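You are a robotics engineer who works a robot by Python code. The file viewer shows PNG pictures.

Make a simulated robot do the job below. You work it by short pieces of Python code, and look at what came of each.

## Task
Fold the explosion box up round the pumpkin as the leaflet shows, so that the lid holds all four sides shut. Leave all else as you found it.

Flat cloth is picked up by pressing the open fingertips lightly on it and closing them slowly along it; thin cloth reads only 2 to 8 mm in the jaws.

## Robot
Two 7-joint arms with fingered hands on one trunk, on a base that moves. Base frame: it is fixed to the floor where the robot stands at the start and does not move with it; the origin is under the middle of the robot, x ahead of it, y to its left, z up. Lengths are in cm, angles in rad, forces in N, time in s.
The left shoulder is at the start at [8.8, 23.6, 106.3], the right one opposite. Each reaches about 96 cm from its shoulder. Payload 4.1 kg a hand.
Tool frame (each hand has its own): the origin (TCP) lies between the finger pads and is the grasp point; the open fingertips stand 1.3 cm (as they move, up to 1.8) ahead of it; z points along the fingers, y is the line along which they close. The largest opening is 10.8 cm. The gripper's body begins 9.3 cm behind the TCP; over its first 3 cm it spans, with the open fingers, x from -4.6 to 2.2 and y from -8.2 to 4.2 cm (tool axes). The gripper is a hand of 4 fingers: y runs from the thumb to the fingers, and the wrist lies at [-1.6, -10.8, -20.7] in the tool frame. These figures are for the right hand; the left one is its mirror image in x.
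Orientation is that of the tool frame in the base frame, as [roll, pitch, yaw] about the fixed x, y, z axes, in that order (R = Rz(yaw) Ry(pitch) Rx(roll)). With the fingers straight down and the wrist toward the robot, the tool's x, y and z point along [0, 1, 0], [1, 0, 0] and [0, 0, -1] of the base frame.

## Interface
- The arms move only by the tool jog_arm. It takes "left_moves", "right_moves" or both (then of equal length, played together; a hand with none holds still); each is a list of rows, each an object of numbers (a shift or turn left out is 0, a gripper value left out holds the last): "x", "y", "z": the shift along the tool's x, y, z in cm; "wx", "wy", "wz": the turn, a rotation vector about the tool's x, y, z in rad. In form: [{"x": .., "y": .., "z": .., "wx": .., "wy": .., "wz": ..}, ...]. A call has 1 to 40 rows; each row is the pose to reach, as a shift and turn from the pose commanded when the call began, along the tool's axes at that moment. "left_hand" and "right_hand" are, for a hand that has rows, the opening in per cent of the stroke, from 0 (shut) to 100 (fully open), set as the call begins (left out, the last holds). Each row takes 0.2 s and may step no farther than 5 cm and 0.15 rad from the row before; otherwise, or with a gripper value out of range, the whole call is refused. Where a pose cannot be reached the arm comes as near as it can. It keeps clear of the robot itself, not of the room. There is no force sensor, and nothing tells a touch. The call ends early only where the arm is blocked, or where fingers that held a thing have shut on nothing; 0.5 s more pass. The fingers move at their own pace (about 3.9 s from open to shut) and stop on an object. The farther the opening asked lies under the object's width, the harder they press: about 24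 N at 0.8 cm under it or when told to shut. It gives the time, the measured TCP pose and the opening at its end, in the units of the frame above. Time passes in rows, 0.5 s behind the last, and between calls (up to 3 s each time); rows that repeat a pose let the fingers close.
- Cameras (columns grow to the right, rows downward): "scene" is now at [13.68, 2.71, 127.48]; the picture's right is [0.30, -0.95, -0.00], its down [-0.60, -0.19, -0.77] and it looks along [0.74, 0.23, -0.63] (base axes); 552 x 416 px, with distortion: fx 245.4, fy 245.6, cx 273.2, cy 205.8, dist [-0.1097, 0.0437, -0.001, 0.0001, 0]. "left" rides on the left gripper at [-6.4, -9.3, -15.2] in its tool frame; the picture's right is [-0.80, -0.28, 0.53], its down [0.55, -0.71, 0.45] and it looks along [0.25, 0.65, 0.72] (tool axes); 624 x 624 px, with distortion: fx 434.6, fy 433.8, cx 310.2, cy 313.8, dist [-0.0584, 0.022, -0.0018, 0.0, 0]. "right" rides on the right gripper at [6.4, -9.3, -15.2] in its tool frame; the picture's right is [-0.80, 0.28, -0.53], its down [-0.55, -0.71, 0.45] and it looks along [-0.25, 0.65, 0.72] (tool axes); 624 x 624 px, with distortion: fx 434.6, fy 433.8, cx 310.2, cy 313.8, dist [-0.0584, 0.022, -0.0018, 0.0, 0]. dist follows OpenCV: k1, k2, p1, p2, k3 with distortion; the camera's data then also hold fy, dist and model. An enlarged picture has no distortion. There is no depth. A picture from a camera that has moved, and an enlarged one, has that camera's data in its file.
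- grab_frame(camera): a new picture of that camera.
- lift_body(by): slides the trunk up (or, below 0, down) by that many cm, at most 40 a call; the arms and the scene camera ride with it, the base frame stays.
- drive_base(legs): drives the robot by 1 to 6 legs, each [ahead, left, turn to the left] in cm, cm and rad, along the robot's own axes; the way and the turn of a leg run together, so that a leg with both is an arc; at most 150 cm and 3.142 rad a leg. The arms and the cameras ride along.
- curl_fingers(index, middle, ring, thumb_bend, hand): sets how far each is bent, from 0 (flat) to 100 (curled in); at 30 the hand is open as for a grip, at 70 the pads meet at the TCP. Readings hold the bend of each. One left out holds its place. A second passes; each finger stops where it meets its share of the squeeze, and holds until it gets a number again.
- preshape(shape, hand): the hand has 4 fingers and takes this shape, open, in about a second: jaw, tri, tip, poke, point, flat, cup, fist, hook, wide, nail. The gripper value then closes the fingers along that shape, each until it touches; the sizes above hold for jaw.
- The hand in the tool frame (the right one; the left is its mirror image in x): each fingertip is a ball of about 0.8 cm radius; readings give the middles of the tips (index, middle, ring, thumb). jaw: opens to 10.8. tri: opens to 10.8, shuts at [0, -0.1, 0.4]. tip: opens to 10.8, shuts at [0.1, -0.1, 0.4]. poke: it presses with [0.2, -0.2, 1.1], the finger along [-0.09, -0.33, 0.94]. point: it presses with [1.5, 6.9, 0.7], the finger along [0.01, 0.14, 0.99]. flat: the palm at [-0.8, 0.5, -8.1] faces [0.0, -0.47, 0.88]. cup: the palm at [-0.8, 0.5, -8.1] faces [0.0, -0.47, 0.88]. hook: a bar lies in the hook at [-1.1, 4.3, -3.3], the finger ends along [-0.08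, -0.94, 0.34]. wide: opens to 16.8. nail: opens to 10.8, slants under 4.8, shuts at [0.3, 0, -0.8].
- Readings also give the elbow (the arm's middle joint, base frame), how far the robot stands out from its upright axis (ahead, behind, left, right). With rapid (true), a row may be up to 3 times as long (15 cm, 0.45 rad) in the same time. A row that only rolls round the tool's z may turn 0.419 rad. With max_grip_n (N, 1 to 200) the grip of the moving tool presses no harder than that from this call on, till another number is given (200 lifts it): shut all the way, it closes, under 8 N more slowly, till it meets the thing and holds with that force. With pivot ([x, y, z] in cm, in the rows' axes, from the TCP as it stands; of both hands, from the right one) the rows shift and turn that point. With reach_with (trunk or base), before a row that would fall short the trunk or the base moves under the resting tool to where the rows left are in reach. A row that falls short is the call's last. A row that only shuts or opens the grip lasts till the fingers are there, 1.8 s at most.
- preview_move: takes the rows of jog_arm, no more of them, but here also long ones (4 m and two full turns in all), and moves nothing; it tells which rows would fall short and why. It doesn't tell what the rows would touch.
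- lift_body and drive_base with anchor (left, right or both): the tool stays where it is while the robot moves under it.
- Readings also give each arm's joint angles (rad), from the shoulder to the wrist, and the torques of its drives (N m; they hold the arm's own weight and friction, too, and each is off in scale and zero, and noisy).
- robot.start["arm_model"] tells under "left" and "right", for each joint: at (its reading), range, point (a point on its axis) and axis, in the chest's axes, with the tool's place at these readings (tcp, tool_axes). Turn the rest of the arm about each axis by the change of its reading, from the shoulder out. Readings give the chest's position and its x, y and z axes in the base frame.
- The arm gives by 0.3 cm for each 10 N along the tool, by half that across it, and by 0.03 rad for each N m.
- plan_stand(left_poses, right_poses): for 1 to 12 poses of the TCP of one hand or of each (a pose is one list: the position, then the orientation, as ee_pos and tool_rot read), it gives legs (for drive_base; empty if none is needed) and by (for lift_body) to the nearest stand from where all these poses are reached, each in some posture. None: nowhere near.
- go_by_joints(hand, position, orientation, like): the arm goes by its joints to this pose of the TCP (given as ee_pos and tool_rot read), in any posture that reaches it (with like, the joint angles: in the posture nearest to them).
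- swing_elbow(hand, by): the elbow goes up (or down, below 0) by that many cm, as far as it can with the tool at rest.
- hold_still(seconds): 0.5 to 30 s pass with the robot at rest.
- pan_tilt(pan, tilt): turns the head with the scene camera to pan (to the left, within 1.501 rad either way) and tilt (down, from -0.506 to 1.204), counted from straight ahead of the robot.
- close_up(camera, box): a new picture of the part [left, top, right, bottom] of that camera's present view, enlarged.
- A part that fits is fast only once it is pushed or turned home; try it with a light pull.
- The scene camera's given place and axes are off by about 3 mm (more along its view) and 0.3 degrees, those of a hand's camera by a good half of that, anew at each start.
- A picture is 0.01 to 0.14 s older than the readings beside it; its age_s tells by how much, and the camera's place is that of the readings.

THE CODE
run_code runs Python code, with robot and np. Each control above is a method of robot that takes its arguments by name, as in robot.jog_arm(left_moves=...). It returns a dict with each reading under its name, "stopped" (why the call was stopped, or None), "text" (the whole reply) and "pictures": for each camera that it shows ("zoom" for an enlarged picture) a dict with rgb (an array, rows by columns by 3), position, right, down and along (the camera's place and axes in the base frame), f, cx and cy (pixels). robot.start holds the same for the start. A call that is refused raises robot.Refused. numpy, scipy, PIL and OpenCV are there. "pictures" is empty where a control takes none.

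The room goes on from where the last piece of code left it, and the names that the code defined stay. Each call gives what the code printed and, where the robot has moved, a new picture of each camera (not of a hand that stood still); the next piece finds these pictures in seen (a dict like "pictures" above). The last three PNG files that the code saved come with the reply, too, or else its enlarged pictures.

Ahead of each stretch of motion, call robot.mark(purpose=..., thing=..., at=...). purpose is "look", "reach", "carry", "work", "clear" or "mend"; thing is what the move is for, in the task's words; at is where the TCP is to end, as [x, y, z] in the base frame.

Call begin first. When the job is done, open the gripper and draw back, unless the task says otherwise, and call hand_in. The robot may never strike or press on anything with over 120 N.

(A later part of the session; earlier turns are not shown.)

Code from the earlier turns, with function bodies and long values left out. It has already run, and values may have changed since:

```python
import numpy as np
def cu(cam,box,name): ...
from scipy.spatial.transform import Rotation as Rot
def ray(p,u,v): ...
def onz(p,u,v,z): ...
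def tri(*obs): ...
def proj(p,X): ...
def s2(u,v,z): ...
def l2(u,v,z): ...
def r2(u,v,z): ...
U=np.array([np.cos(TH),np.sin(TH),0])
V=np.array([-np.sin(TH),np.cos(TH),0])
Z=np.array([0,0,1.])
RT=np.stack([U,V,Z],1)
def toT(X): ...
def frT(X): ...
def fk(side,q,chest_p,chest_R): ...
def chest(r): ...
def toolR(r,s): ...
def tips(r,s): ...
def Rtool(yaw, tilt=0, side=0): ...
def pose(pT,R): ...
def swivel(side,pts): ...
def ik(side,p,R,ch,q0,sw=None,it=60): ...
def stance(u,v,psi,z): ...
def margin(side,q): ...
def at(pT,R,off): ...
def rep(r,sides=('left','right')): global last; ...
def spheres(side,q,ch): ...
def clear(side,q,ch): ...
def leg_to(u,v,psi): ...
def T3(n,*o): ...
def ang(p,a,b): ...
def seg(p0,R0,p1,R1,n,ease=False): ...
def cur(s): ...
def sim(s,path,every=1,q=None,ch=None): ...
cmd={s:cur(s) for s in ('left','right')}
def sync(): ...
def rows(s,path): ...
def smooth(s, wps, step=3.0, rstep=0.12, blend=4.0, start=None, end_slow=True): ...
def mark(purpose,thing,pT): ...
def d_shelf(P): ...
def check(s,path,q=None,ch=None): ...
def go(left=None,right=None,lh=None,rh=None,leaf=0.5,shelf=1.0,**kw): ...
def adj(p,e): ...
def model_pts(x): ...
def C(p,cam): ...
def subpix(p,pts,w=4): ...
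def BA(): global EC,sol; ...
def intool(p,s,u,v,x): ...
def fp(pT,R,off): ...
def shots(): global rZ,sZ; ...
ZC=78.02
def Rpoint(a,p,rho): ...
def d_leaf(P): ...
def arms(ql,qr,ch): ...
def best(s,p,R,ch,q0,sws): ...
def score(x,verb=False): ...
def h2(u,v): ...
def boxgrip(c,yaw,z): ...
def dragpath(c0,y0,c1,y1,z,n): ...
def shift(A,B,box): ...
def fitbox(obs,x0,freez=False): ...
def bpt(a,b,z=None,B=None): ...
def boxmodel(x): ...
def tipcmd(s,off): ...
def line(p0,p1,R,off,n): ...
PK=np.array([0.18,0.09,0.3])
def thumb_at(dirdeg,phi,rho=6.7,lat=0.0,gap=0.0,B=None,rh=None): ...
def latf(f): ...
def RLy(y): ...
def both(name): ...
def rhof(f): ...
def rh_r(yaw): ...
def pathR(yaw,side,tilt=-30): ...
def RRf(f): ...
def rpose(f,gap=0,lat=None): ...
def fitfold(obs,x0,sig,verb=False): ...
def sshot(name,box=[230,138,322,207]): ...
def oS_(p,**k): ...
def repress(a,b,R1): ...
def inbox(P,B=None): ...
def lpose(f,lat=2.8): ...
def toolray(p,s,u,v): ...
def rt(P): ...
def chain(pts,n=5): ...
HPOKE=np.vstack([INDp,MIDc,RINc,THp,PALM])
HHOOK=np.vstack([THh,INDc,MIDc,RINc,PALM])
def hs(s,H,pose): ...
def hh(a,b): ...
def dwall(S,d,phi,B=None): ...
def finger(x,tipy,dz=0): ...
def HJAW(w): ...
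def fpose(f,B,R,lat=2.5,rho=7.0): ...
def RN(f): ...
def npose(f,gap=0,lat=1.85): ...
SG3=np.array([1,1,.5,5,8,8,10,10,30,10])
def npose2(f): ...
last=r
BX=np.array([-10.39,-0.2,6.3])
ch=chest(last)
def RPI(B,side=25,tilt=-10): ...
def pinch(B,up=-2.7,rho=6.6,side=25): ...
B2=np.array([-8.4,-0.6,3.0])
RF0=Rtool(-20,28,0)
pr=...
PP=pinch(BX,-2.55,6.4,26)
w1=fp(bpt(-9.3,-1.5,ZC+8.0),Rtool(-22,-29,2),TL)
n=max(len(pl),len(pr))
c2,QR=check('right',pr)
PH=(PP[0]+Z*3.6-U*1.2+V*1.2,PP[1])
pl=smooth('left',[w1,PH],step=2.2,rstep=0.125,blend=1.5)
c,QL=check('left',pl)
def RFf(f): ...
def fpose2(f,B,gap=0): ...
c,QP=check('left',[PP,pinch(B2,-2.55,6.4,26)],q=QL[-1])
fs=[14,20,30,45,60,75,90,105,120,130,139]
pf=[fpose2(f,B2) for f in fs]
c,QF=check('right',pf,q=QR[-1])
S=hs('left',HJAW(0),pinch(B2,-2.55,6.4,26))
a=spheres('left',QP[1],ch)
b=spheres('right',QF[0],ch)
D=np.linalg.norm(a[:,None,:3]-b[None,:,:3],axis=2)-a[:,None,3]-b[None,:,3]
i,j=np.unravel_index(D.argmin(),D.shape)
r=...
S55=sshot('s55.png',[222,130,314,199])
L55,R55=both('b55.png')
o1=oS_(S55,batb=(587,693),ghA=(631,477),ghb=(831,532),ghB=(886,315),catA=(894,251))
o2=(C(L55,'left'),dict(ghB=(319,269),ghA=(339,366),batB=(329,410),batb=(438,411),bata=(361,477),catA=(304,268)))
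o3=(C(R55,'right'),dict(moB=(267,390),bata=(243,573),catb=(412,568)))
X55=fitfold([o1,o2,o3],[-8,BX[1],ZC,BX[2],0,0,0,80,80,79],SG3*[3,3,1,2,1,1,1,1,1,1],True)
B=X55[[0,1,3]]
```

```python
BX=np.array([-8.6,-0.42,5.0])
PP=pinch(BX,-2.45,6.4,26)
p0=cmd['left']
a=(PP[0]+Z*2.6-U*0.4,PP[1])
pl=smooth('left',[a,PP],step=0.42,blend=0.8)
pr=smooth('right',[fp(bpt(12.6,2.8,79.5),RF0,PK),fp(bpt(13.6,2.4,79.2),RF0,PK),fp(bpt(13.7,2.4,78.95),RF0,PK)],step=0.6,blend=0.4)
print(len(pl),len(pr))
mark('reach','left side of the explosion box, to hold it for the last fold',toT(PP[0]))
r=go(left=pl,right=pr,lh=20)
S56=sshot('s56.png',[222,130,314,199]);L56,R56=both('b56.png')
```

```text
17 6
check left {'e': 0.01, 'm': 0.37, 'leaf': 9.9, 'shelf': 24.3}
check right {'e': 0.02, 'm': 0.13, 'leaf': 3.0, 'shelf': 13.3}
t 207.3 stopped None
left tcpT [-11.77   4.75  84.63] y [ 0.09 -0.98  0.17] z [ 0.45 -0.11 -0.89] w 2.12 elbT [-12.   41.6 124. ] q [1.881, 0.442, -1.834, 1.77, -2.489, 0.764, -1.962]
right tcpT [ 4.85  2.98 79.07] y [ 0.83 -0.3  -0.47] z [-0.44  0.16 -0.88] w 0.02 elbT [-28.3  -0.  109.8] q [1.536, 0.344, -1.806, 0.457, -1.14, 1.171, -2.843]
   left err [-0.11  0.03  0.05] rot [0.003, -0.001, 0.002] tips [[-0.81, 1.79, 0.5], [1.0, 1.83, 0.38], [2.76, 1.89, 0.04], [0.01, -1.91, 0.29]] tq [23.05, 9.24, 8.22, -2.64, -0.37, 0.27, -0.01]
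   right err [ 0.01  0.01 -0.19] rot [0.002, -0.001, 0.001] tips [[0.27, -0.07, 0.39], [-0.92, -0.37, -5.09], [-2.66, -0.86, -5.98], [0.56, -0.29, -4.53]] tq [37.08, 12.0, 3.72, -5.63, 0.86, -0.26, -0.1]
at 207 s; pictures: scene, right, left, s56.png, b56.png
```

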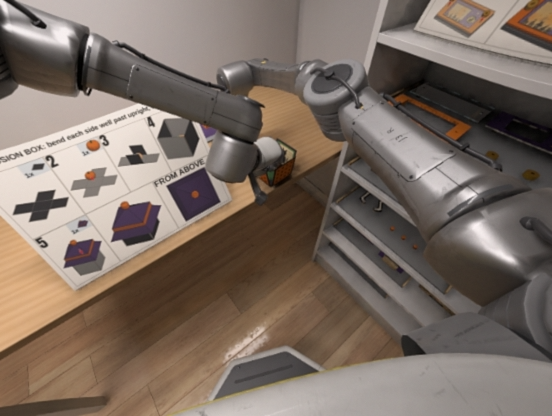

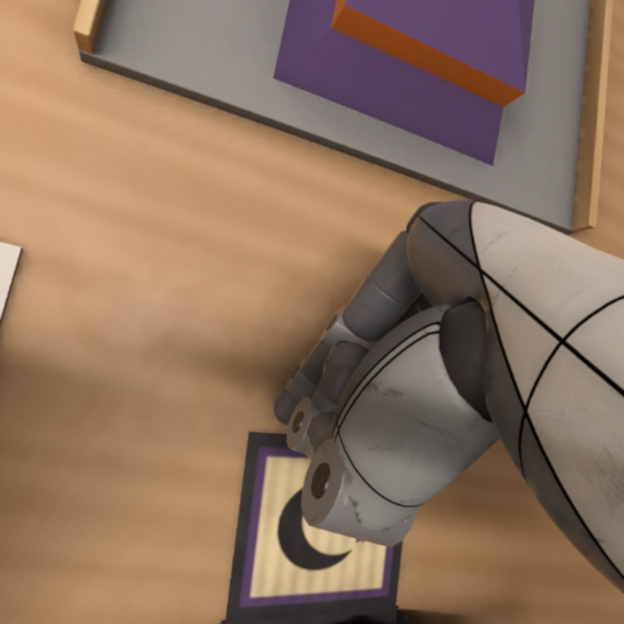

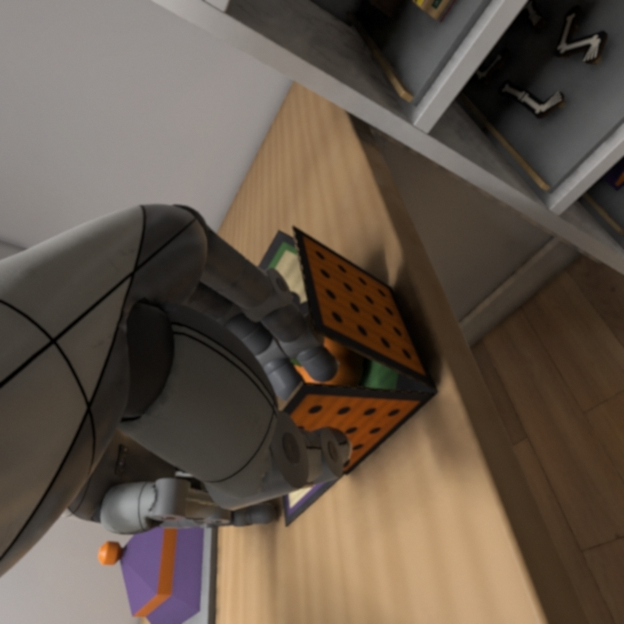

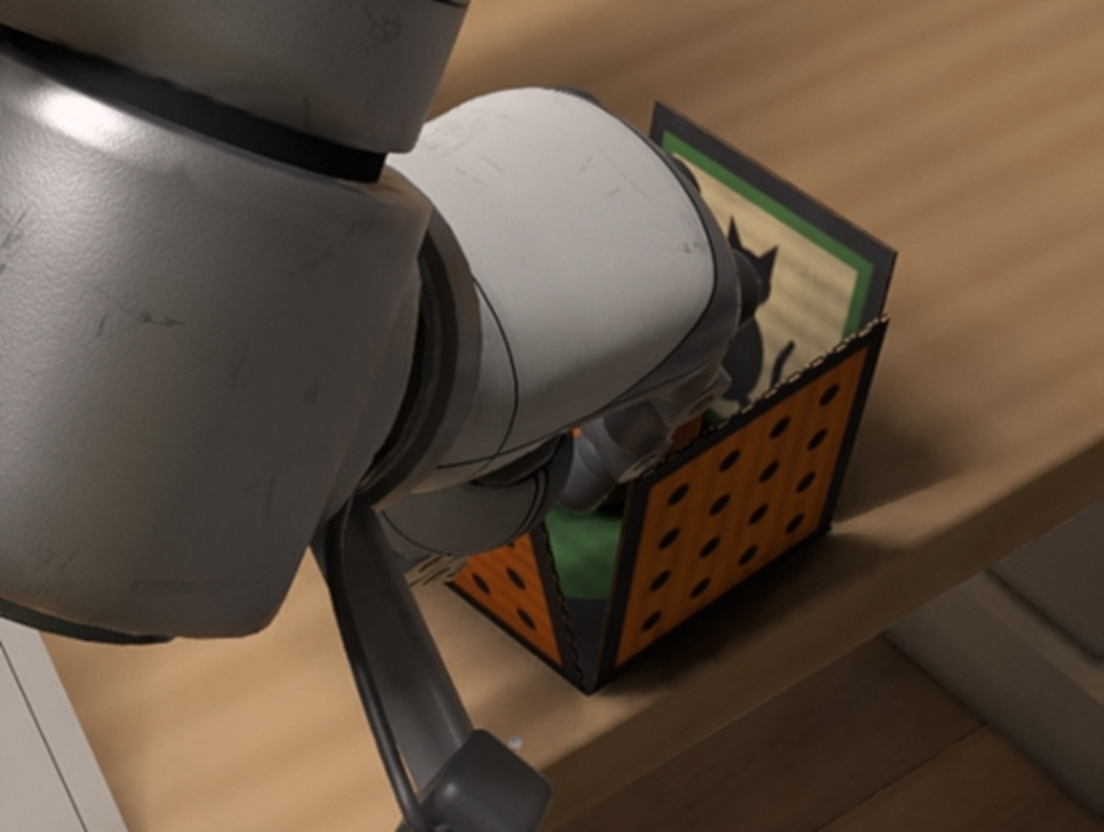

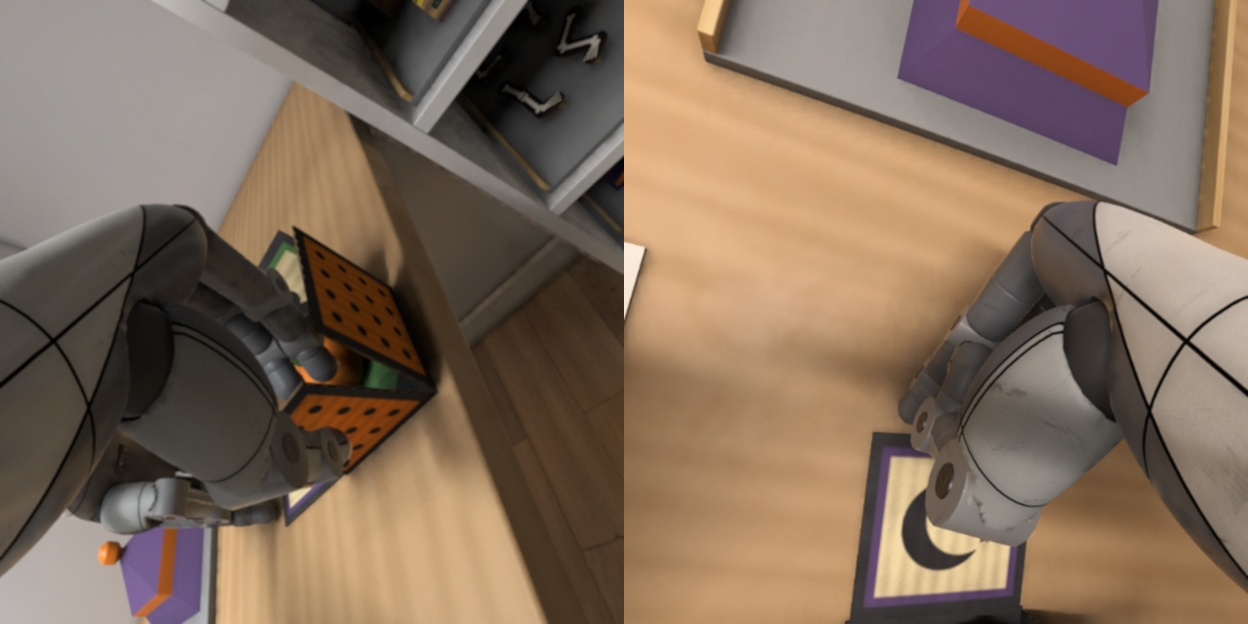

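```python
o2=(C(L56,'left'),dict(ghB=(293,226),ghA=(322,330),batB=(303,383),batb=(436,392),moB=(287,526),catA=(279,231)))
o1=oS_(S56,batb=(587,693),ghA=(631,477),ghb=(831,532),ghB=(886,315),catA=(894,251),catB=(656,101))
o3=(C(R56,'right'),dict(moB=(249,432),catb=(399,606)))
X56=fitfold([o1,o2,o3],[BX[0],BX[1],ZC-.08,BX[2],0,0,0,79.8,81.6,78.5],np.array([1,1,.1,5,.2,.2,1,1,1,1]),True)
Xl=fitfold([o2],[BX[0],BX[1],ZC-.08,BX[2],0,0,0,79.8,81.6,78.5],np.array([1,1,.3,5,.2,.2,1,1,1,1]),True)
print(inbox(toT(tips(last,'left')),Xl[[0,1,3]]))
r=go(left=[cmd['left']],lh=0,max_grip_n=14)
print(r['left_width'],inbox(toT(tips(last,'left'))))
S57=sshot('s57.png',[222,130,314,199]);L57,R57=both('b57.png')
```

```text
fold [-8.52 -0.56 77.84  5.24 -0.06 -0.23 -0.17 78.85 80.89 78.24] res cm 0.34
{'batb': [0.0, 0.07], 'ghA': [0.03, 0.18], 'ghb': [-0.09, 0.02], 'ghB': [0.02, 0.02], 'catA': [0.01, 0.13], 'catB': [-0.04, 0.03]}
{'ghB': [-0.1, -0.06], 'ghA': [-0.34, -0.07], 'batB': [0.03, -0.06], 'batb': [-0.04, -0.08], 'moB': [-0.03, -0.08], 'catA': [-0.07, -0.13]}
{'moB': [0.01, -0.16], 'catb': [-0.18, -0.07]}
fold [-8.47 -0.48 77.72  5.16 -0.03 -0.12  0.17 79.59 80.09 78.46] res cm 0.2
{'ghB': [0.06, -0.02], 'ghA': [-0.2, -0.02], 'batB': [0.07, -0.04], 'batb': [0.03, 0.04], 'moB': [0.01, 0.01], 'catA': [0.03, 0.01]}
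[[-3.33  3.6   6.12]
 [-1.75  3.71  7.02]
 [-0.32  3.83  8.09]
 [-2.67  7.34  6.03]]
check left {'e': 0.01, 'm': 0.37, 'leaf': 9.9, 'shelf': 24.3}
t 209.2 stopped None
left tcpT [-11.77   4.75  84.63] y [ 0.09 -0.98  0.17] z [ 0.45 -0.11 -0.89] w 0.04 elbT [-12.   41.6 124. ] q [1.881, 0.442, -1.834, 1.77, -2.489, 0.764, -1.962]
   left err [-0.11  0.03  0.05] rot [0.003, -0.001, 0.002] tips [[-0.78, 0.65, 0.43], [1.04, 0.34, 0.28], [2.77, 0.2, 0.0], [-0.08, -0.84, 0.15]] tq [22.79, 8.68, 8.06, -2.28, -0.4, 0.37, -0.02]
0.04 [[-3.22  4.66  6.  ]
 [-1.65  5.12  6.87]
 [-0.22  5.43  7.84]
 [-2.71  6.22  6.3 ]]
at 209 s; pictures: scene, left, s57.png, b57.png
```

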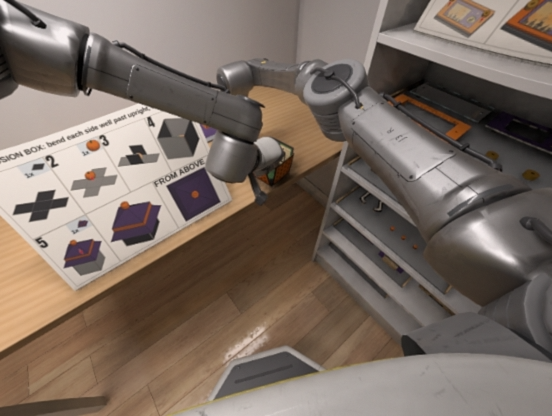

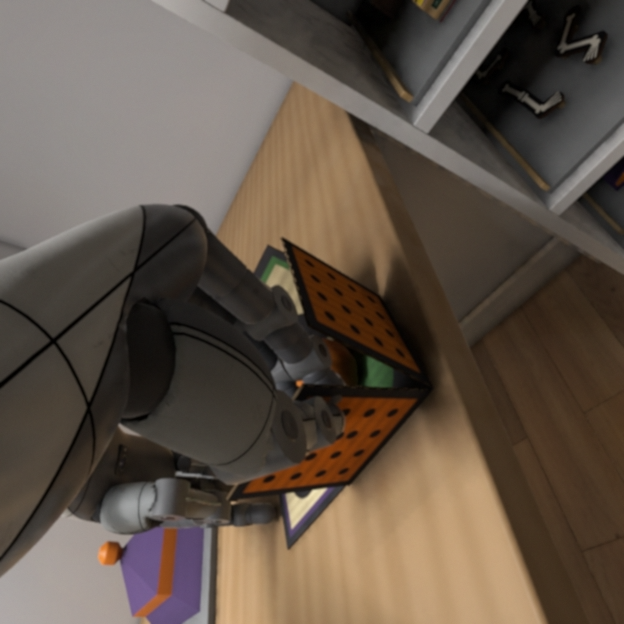

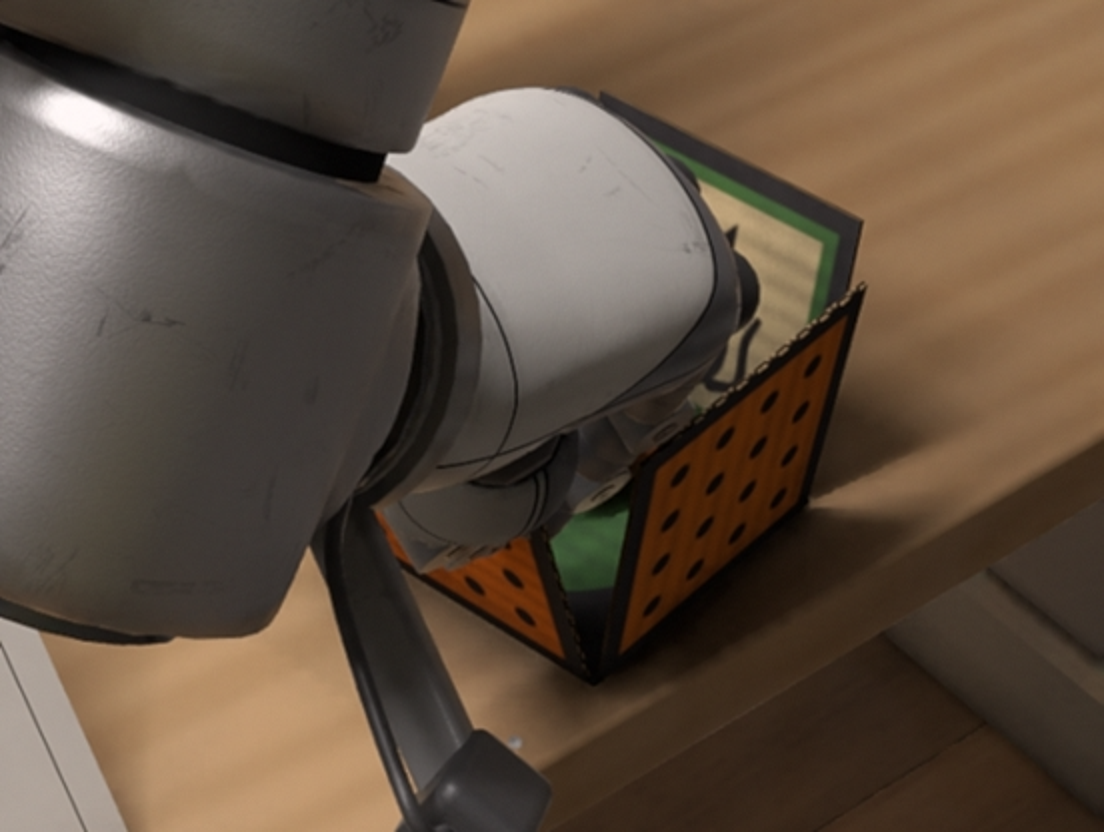

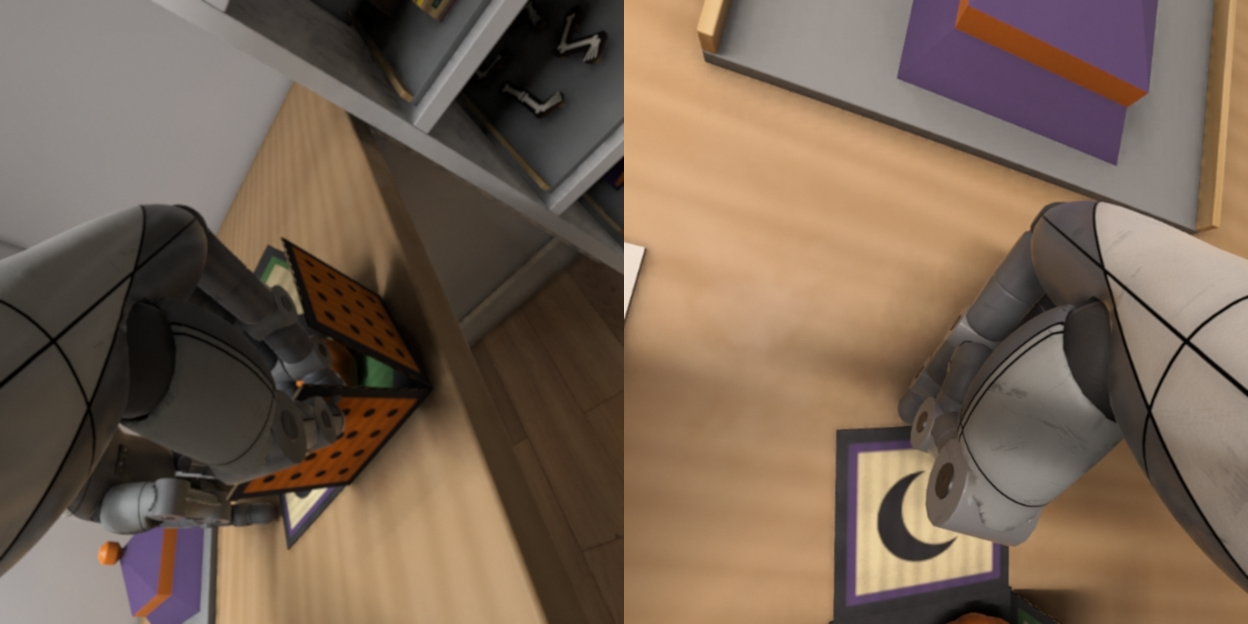

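```python
o2=(C(L57,'left'),dict(ghB=(282,238),batB=(305,384),batb=(431,387),moB=(289,549),catA=(269,245),batA=(228,501),bata=(350,484)))
o1=oS_(S57,batb=(594,686),ghA=(640,461),ghb=(809,505),ghB=(865,284),catA=(862,221),catB=(600,91))
o3=(C(R57,'right'),dict(moB=(212,429),catb=(389,586)))
X57=fitfold([o1,o2,o3],[BX[0],BX[1],ZC-.08,BX[2]+7,0,0,0,79.8,81.6,78.5],SG3,True)
Xl=fitfold([o2],X57,np.array([1,1,.3,5,.5,.5,1,5,5,1]),True)
Xs=fitfold([o1],X57,np.array([1,1,.02,5,.5,.5,1,5,5,1]),True)
print(inbox(toT(tips(last,'left')),X57[[0,1,3]]),inbox(toT(tips(last,'right')[0]),X57[[0,1,3]]))
```

```text
fold [-8.   -0.28 77.89 11.91  0.3   0.17 -0.07 74.66 81.28 78.25] res cm 0.23
{'batb': [-0.03, -0.02], 'ghA': [0.03, 0.1], 'ghb': [-0.12, 0.02], 'ghB': [-0.04, -0.05], 'catA': [0.0, 0.09], 'catB': [-0.0, 0.02]}
{'ghB': [-0.13, -0.07], 'batB': [0.04, -0.01], 'batb': [-0.02, -0.03], 'moB': [-0.02, -0.06], 'catA': [-0.1, -0.12], 'batA': [0.01, -0.02], 'bata': [-0.05, -0.18]}
{'moB': [-0.01, -0.1], 'catb': [-0.23, -0.06]}
fold [-7.94 -0.22 77.81 11.9   0.33  0.43  0.13 75.23 80.78 78.26] res cm 0.08
{'ghB': [-0.03, -0.02], 'batB': [0.03, 0.01], 'batb': [0.01, 0.07], 'moB': [0.01, 0.04], 'catA': [-0.03, -0.01], 'batA': [0.02, -0.03], 'bata': [-0.01, -0.08]}
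fold [-8.01 -0.34 77.89 11.65  0.62  0.09 -0.07 74.66 81.14 78.37] res cm 0.08
{'batb': [-0.0, -0.05], 'ghA': [0.03, 0.07], 'ghb': [-0.06, 0.0], 'ghB': [-0.02, -0.08], 'catA': [0.01, 0.06], 'catB': [0.03, 0.01]}
[[-3.25  5.    6.  ]
 [-1.64  5.27  6.87]
 [-0.18  5.41  7.84]
 [-2.56  6.49  6.3 ]] [[13.19  0.9   0.75]]
at 209 s; pictures: none, as the robot has not moved
```

```python
def Tbox(B,pitch=0,dz=0):
    Rz=Rot.from_euler('z',np.deg2rad(B[2])).as_matrix();Ry=Rot.from_euler('y',-np.deg2rad(pitch)).as_matrix();pv=np.array([-4.35,0,-.12])
    R=RT@Rz@Ry;p=frT(np.array([B[0],B[1],ZC+dz])+Rz@(pv-Ry@pv));return p,R
B0=np.array([-8.0,-0.28,11.9]);p,R=Tbox(B0);GL=(R.T@(cmd['left'][0]-p),R.T@cmd['left'][1])
def held(B,pitch=0,dz=0):
    p,R=Tbox(B,pitch,dz);return p+R@GL[0],R@GL[1]
B1=np.array([-8.5,-0.7,6.5])
aa=np.array([.06,.2,.4,.6,.78,.92,1,1,1,1,1,1])
pl=[held(B0+(B1-B0)*a,10.5*a,0.12*min(1,a*4)) for a in aa]
HP=tipcmd('right',PK);tgt=bpt(11.6,2.5,79.0,B1)
pr=[fp(HP+[0,0,0.1],RF0,PK)]*6+line(HP+[0,0,.1],tgt,RF0,PK,6)
mark('work','far side of the explosion box',tgt)
r=go(left=pl,right=pr)
S58=sshot('s58.png',[222,130,314,199]);L58,R58=both('b58.png');Z58=cu('left',[190,430,370,610],'z58.png')
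```

```text
check left {'e': 0.01, 'm': 0.24, 'leaf': 10.0, 'shelf': 24.1}
check right {'e': 0.02, 'm': 0.13, 'leaf': 3.2, 'shelf': 12.8}
t 212.3 stopped None
left tcpT [-13.06   4.6   84.92] y [-0.03 -0.99  0.15] z [ 0.59 -0.14 -0.8 ] w 0.0 elbT [-13.3  39.4 124.5] q [1.909, 0.387, -1.848, 1.838, -2.608, 0.888, -1.986]
right tcpT [ 2.65  2.98 79.34] y [ 0.83 -0.3  -0.47] z [-0.44  0.16 -0.88] w 0.02 elbT [-29.9  -3.  111.7] q [1.559, 0.442, -1.815, 0.667, -1.178, 1.122, -2.737]
   left err [-0.15  0.12  0.01] rot [0.006, -0.002, -0.002] tips [[-0.89, 0.44, 0.35], [0.9, 0.43, 0.3], [2.77, 0.2, 0.0], [-0.08, -0.84, 0.15]] tq [22.19, 8.83, 7.77, -2.17, -0.57, 0.46, -0.06]
   right err [-0.09  0.07  0.03] rot [0.003, -0.001, 0.002] tips [[0.27, -0.07, 0.39], [-0.92, -0.37, -5.09], [-2.66, -0.86, -5.98], [0.56, -0.29, -4.53]] tq [35.89, 10.66, 5.19, -6.77, 1.01, -0.06, -0.15]
at 212 s; pictures: scene, right, left, s58.png, b58.png, z58.png
```

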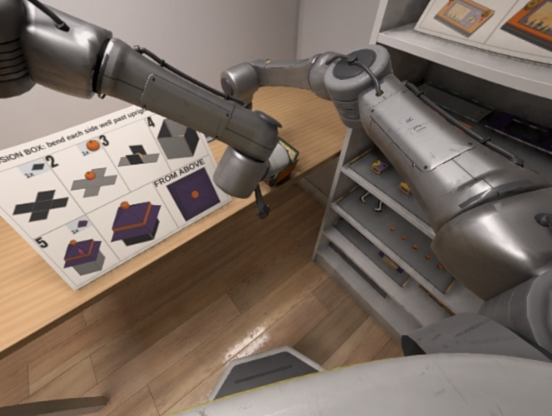

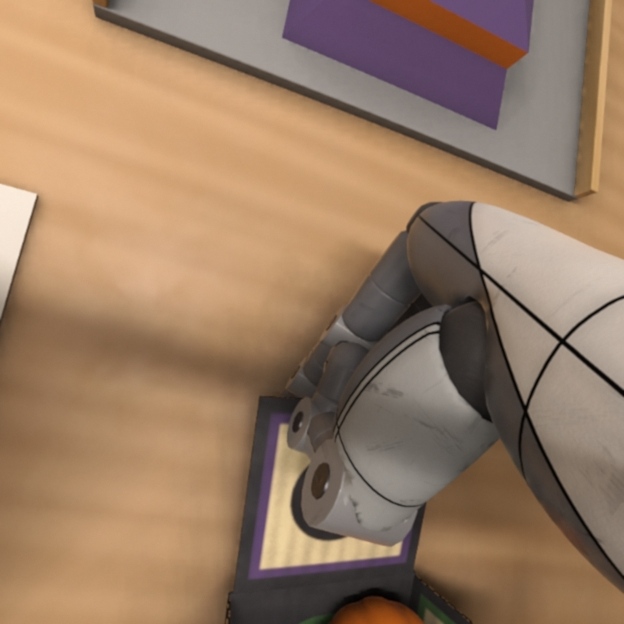

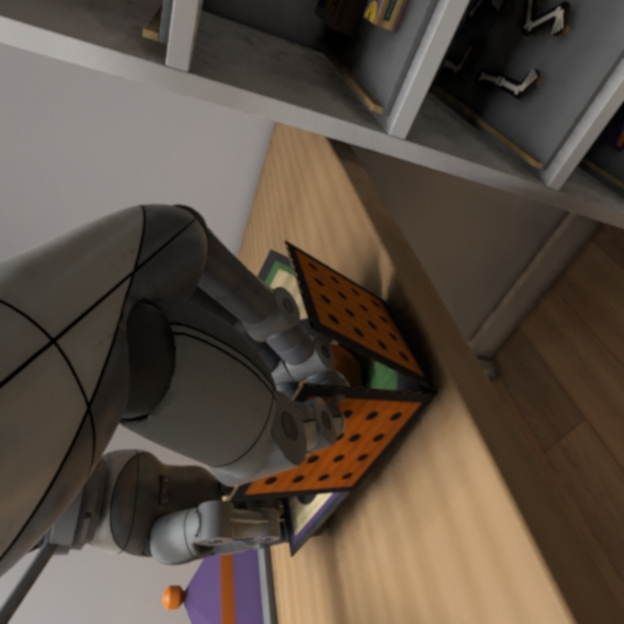

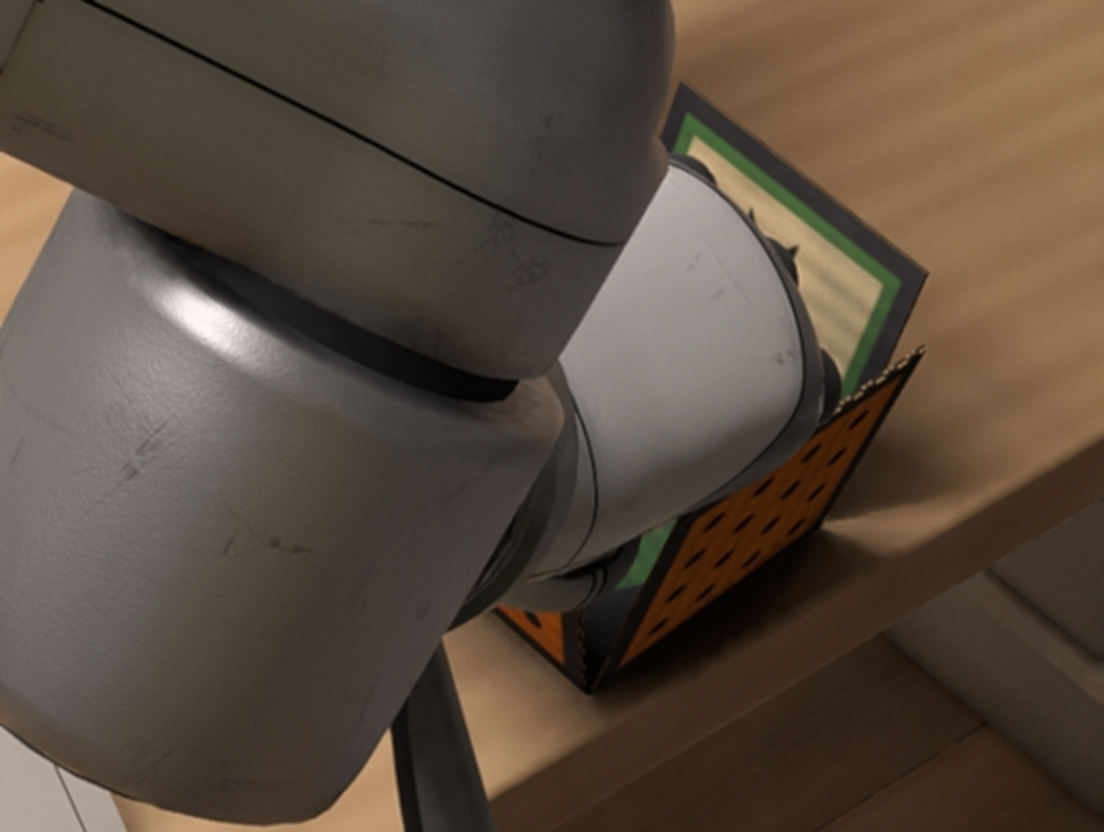

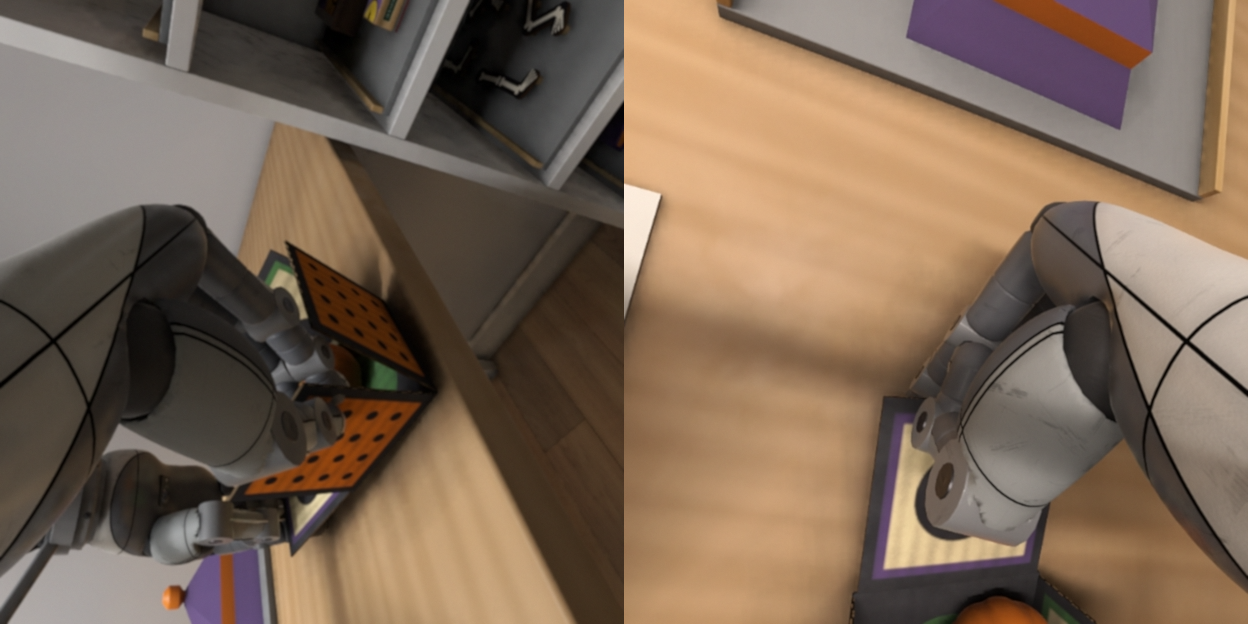

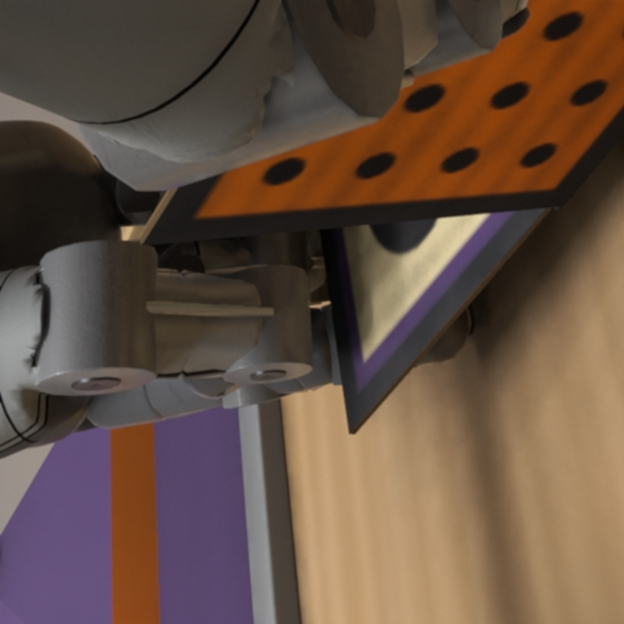

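```python
aa=np.array([.92,.72,.48,.25,.08,0])
pl=[held(B1,10.5*a,0.12*min(1,a*4)) for a in aa]+[held(B1,0,-0.1)]
fs=[16,18,21,26,33,41,50,59,68,77,86,95,102,107,110]
pr=[cmd['right']]*3+[fpose2(f,B1) for f in fs]
mark('work','far side of the explosion box',toT(fpose2(139,B1)[0]))
r=go(left=pl,right=pr)
S59=sshot('s59.png',[222,130,314,199]);L59,R59=both('b59.png')
```

```text
check left {'e': 0.01, 'm': 0.25, 'leaf': 9.3, 'shelf': 24.2}
check right {'e': 0.02, 'm': 0.14, 'leaf': 3.1, 'shelf': 8.2}
t 217.1 stopped None
left tcpT [-11.71   4.67  84.66] y [-0.01 -0.98  0.17] z [ 0.44 -0.16 -0.88] w 0.0 elbT [-11.7  42.4 124.2] q [1.881, 0.463, -1.854, 1.768, -2.522, 0.661, -2.0]
right tcpT [-5.7   1.43 84.56] y [ 0.7  -0.17 -0.7 ] z [-0.66  0.23 -0.72] w 0.02 elbT [-32.8  -7.3 114.8] q [1.587, 0.595, -1.798, 0.817, -1.045, 1.379, -2.848]
   left err [-0.04  0.05  0.18] rot [0.0, 0.001, 0.002] tips [[-0.82, 0.44, 0.36], [0.9, 0.43, 0.3], [2.77, 0.2, 0.0], [-0.16, -0.89, 0.23]] tq [21.38, 7.97, 7.02, -2.07, -0.17, 0.31, 0.0]
   right err [ 0.07 -0.1  -0.04] rot [-0.003, 0.004, 0.001] tips [[0.21, 0.18, 0.39], [-0.92, -0.37, -5.09], [-2.66, -0.86, -5.98], [0.56, -0.29, -4.53]] tq [34.56, 10.96, 5.61, -4.57, 1.13, 0.15, -0.15]
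at 217 s; pictures: scene, right, left, s59.png, b59.png
```

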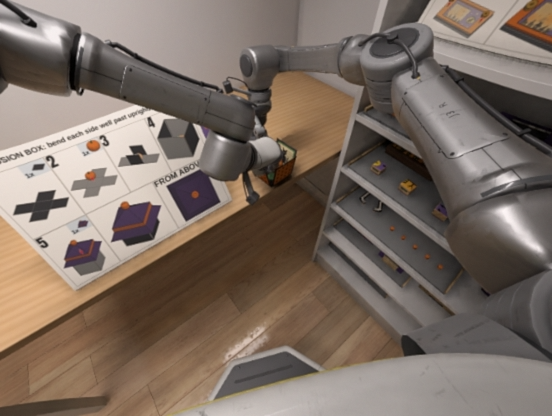

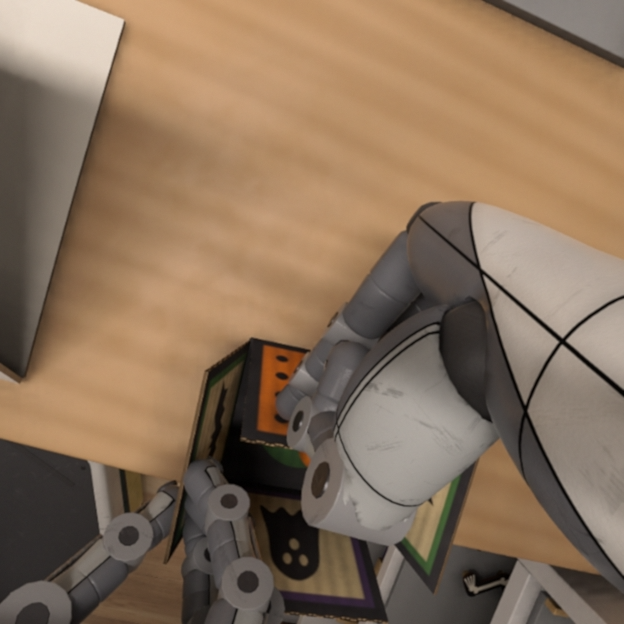

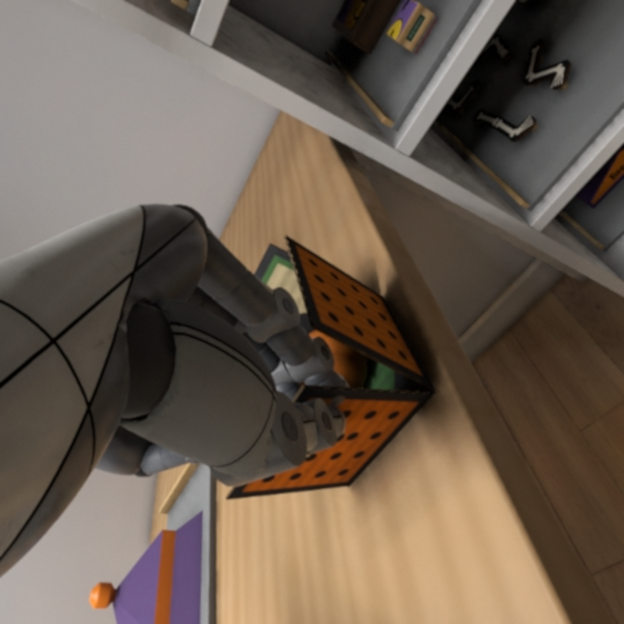

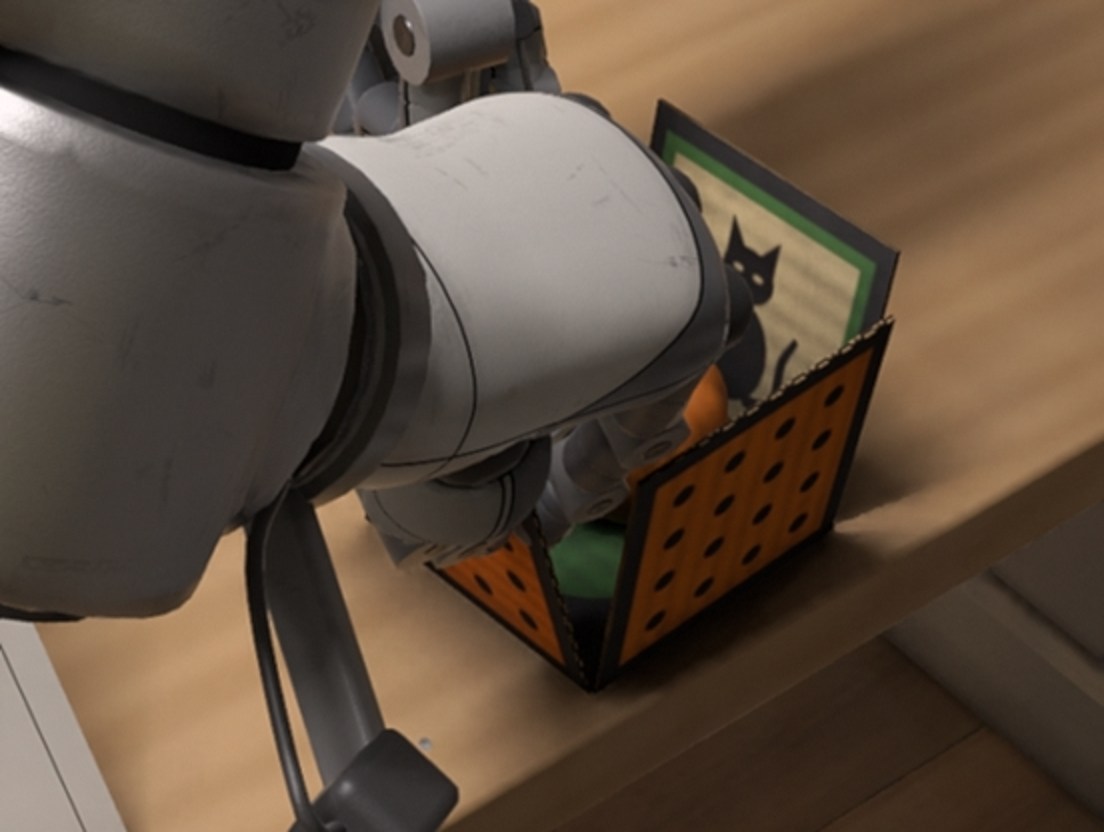

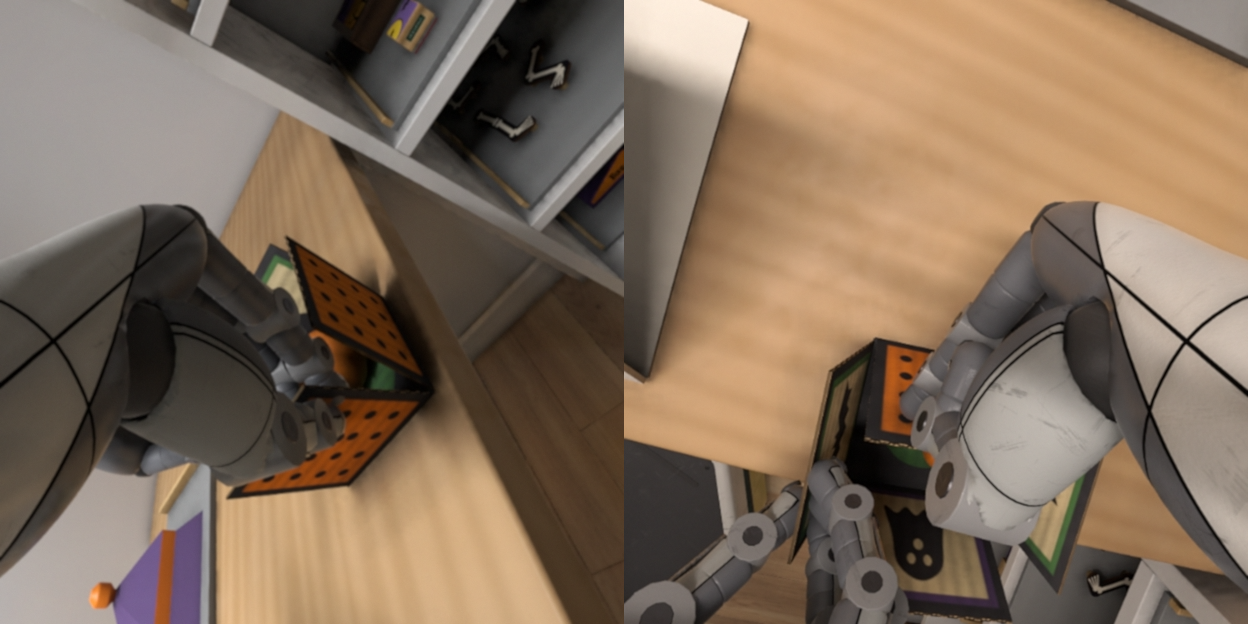

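```python
o3=(C(R59,'right'),dict(moB=(241,441),mob=(251,338),batA=(206,371),batB=(167,562),catA=(434,591),ghB=(387,621)))
o1=oS_(S59,batb=(591,693),ghA=(636,482),ghb=(834,531),ghB=(893,318),catA=(897,251),catB=(660,99))
X59=fitfold([o1,o3],[B1[0],B1[1],ZC-.08,B1[2],0,0,110,75,81.6,78.5],SG3,True)
B1=X59[[0,1,3]]
fs=[113,118,123,127,131,134,136.5,138.3,139.5,140]
r=go(right=[fpose2(f,B1) for f in fs])
print(r['left_fingertips'])
L60,R60=both('b60.png')
```

```text
fold [ -8.65  -0.53  77.98   5.36   0.5    0.03 110.6   77.69  79.75  77.46] res cm 0.13
{'batb': [-0.06, 0.06], 'ghA': [0.04, 0.07], 'ghb': [-0.13, 0.04], 'ghB': [-0.02, -0.03], 'catA': [0.01, 0.04], 'catB': [-0.08, 0.07]}
{'moB': [-0.03, -0.01], 'mob': [0.11, 0.02], 'batA': [0.05, -0.06], 'batB': [-0.05, 0.05], 'catA': [0.09, 0.11], 'ghB': [0.09, -0.01]}
check right {'e': 0.01, 'm': 0.11, 'leaf': 6.8, 'shelf': 6.7}
t 219.6 stopped None
right tcpT [-8.27  1.24 82.53] y [ 0.67 -0.13 -0.73] z [-0.69  0.24 -0.68] w 0.02 elbT [-33.5  -8.5 113.6] q [1.552, 0.63, -1.794, 0.88, -1.047, 1.377, -2.861]
   right err [ 0.06 -0.03 -0.14] rot [-0.001, 0.004, 0.004] tips [[0.25, -0.01, 0.26], [-0.92, -0.37, -5.09], [-2.66, -0.86, -5.98], [0.56, -0.29, -4.53]] tq [32.53, 11.7, 5.33, -4.92, 0.78, 0.58, -0.14]
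[[-0.87, 0.39, 0.48], [1.02, 0.42, 0.33], [2.77, 0.2, 0.0], [-0.16, -0.89, 0.23]]
at 220 s; pictures: scene, right, b60.png
```

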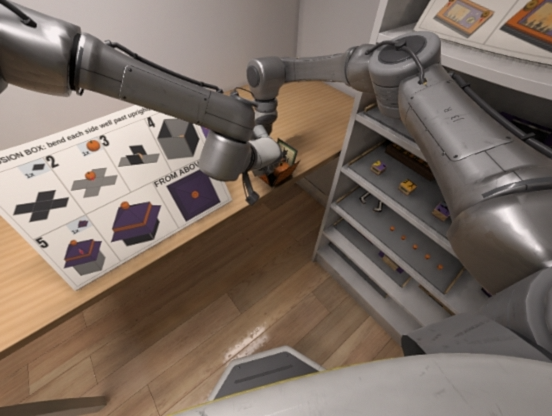

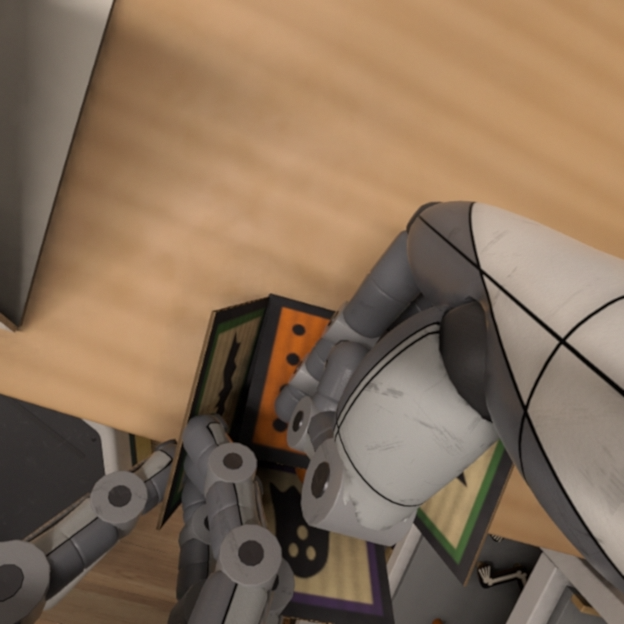

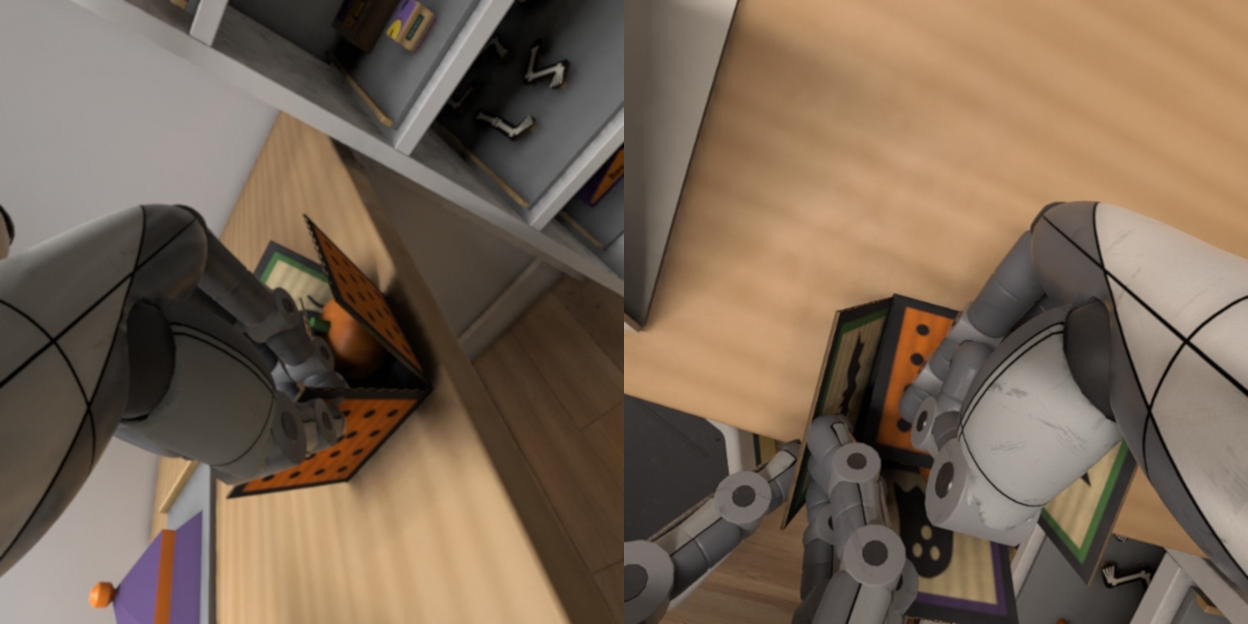

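```python
r=go(right=[fpose2(f,B1) for f in (138.5,137,136.5)])
r=robot.hold_still(seconds=6);last=r
r=go(right=[fpose2(f,B1) for f in (134,128,120,111,102,94,86,79,74,71,70)])
S61=sshot('s61.png',[222,130,314,199]);L61,R61=both('b61.png')
```

```text
check right {'e': 0.01, 'm': 0.13, 'leaf': 7.6, 'shelf': 6.8}
t 220.9 stopped None
right tcpT [-8.08  1.29 82.8 ] y [ 0.67 -0.13 -0.73] z [-0.69  0.24 -0.68] w 0.02 elbT [-33.5  -8.7 114.1] q [1.553, 0.628, -1.792, 0.876, -1.047, 1.382, -2.862]
   right err [ 0.02  0.   -0.13] rot [-0.001, 0.004, 0.004] tips [[0.18, 0.24, 0.44], [-0.92, -0.37, -5.09], [-2.66, -0.86, -5.98], [0.56, -0.29, -4.53]] tq [34.66, 11.56, 6.33, -5.09, 1.09, 0.26, -0.16]
check right {'e': 0.02, 'm': 0.11, 'leaf': 4.1, 'shelf': 7.0}
t 229.9 stopped None
right tcpT [-1.34  2.42 84.17] y [ 0.75 -0.26 -0.61] z [-0.57  0.2  -0.8 ] w 0.02 elbT [-30.6  -5.  114.6] q [1.609, 0.517, -1.801, 0.728, -1.105, 1.312, -2.782]
   right err [ 0.03  0.06 -0.32] rot [0.004, 0.002, -0.004] tips [[0.37, -0.18, 0.3], [-0.92, -0.37, -5.09], [-2.66, -0.86, -5.98], [0.56, -0.29, -4.53]] tq [34.87, 11.99, 5.89, -5.63, 1.07, -0.08, -0.07]
at 230 s; pictures: scene, right, s61.png, b61.png
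```

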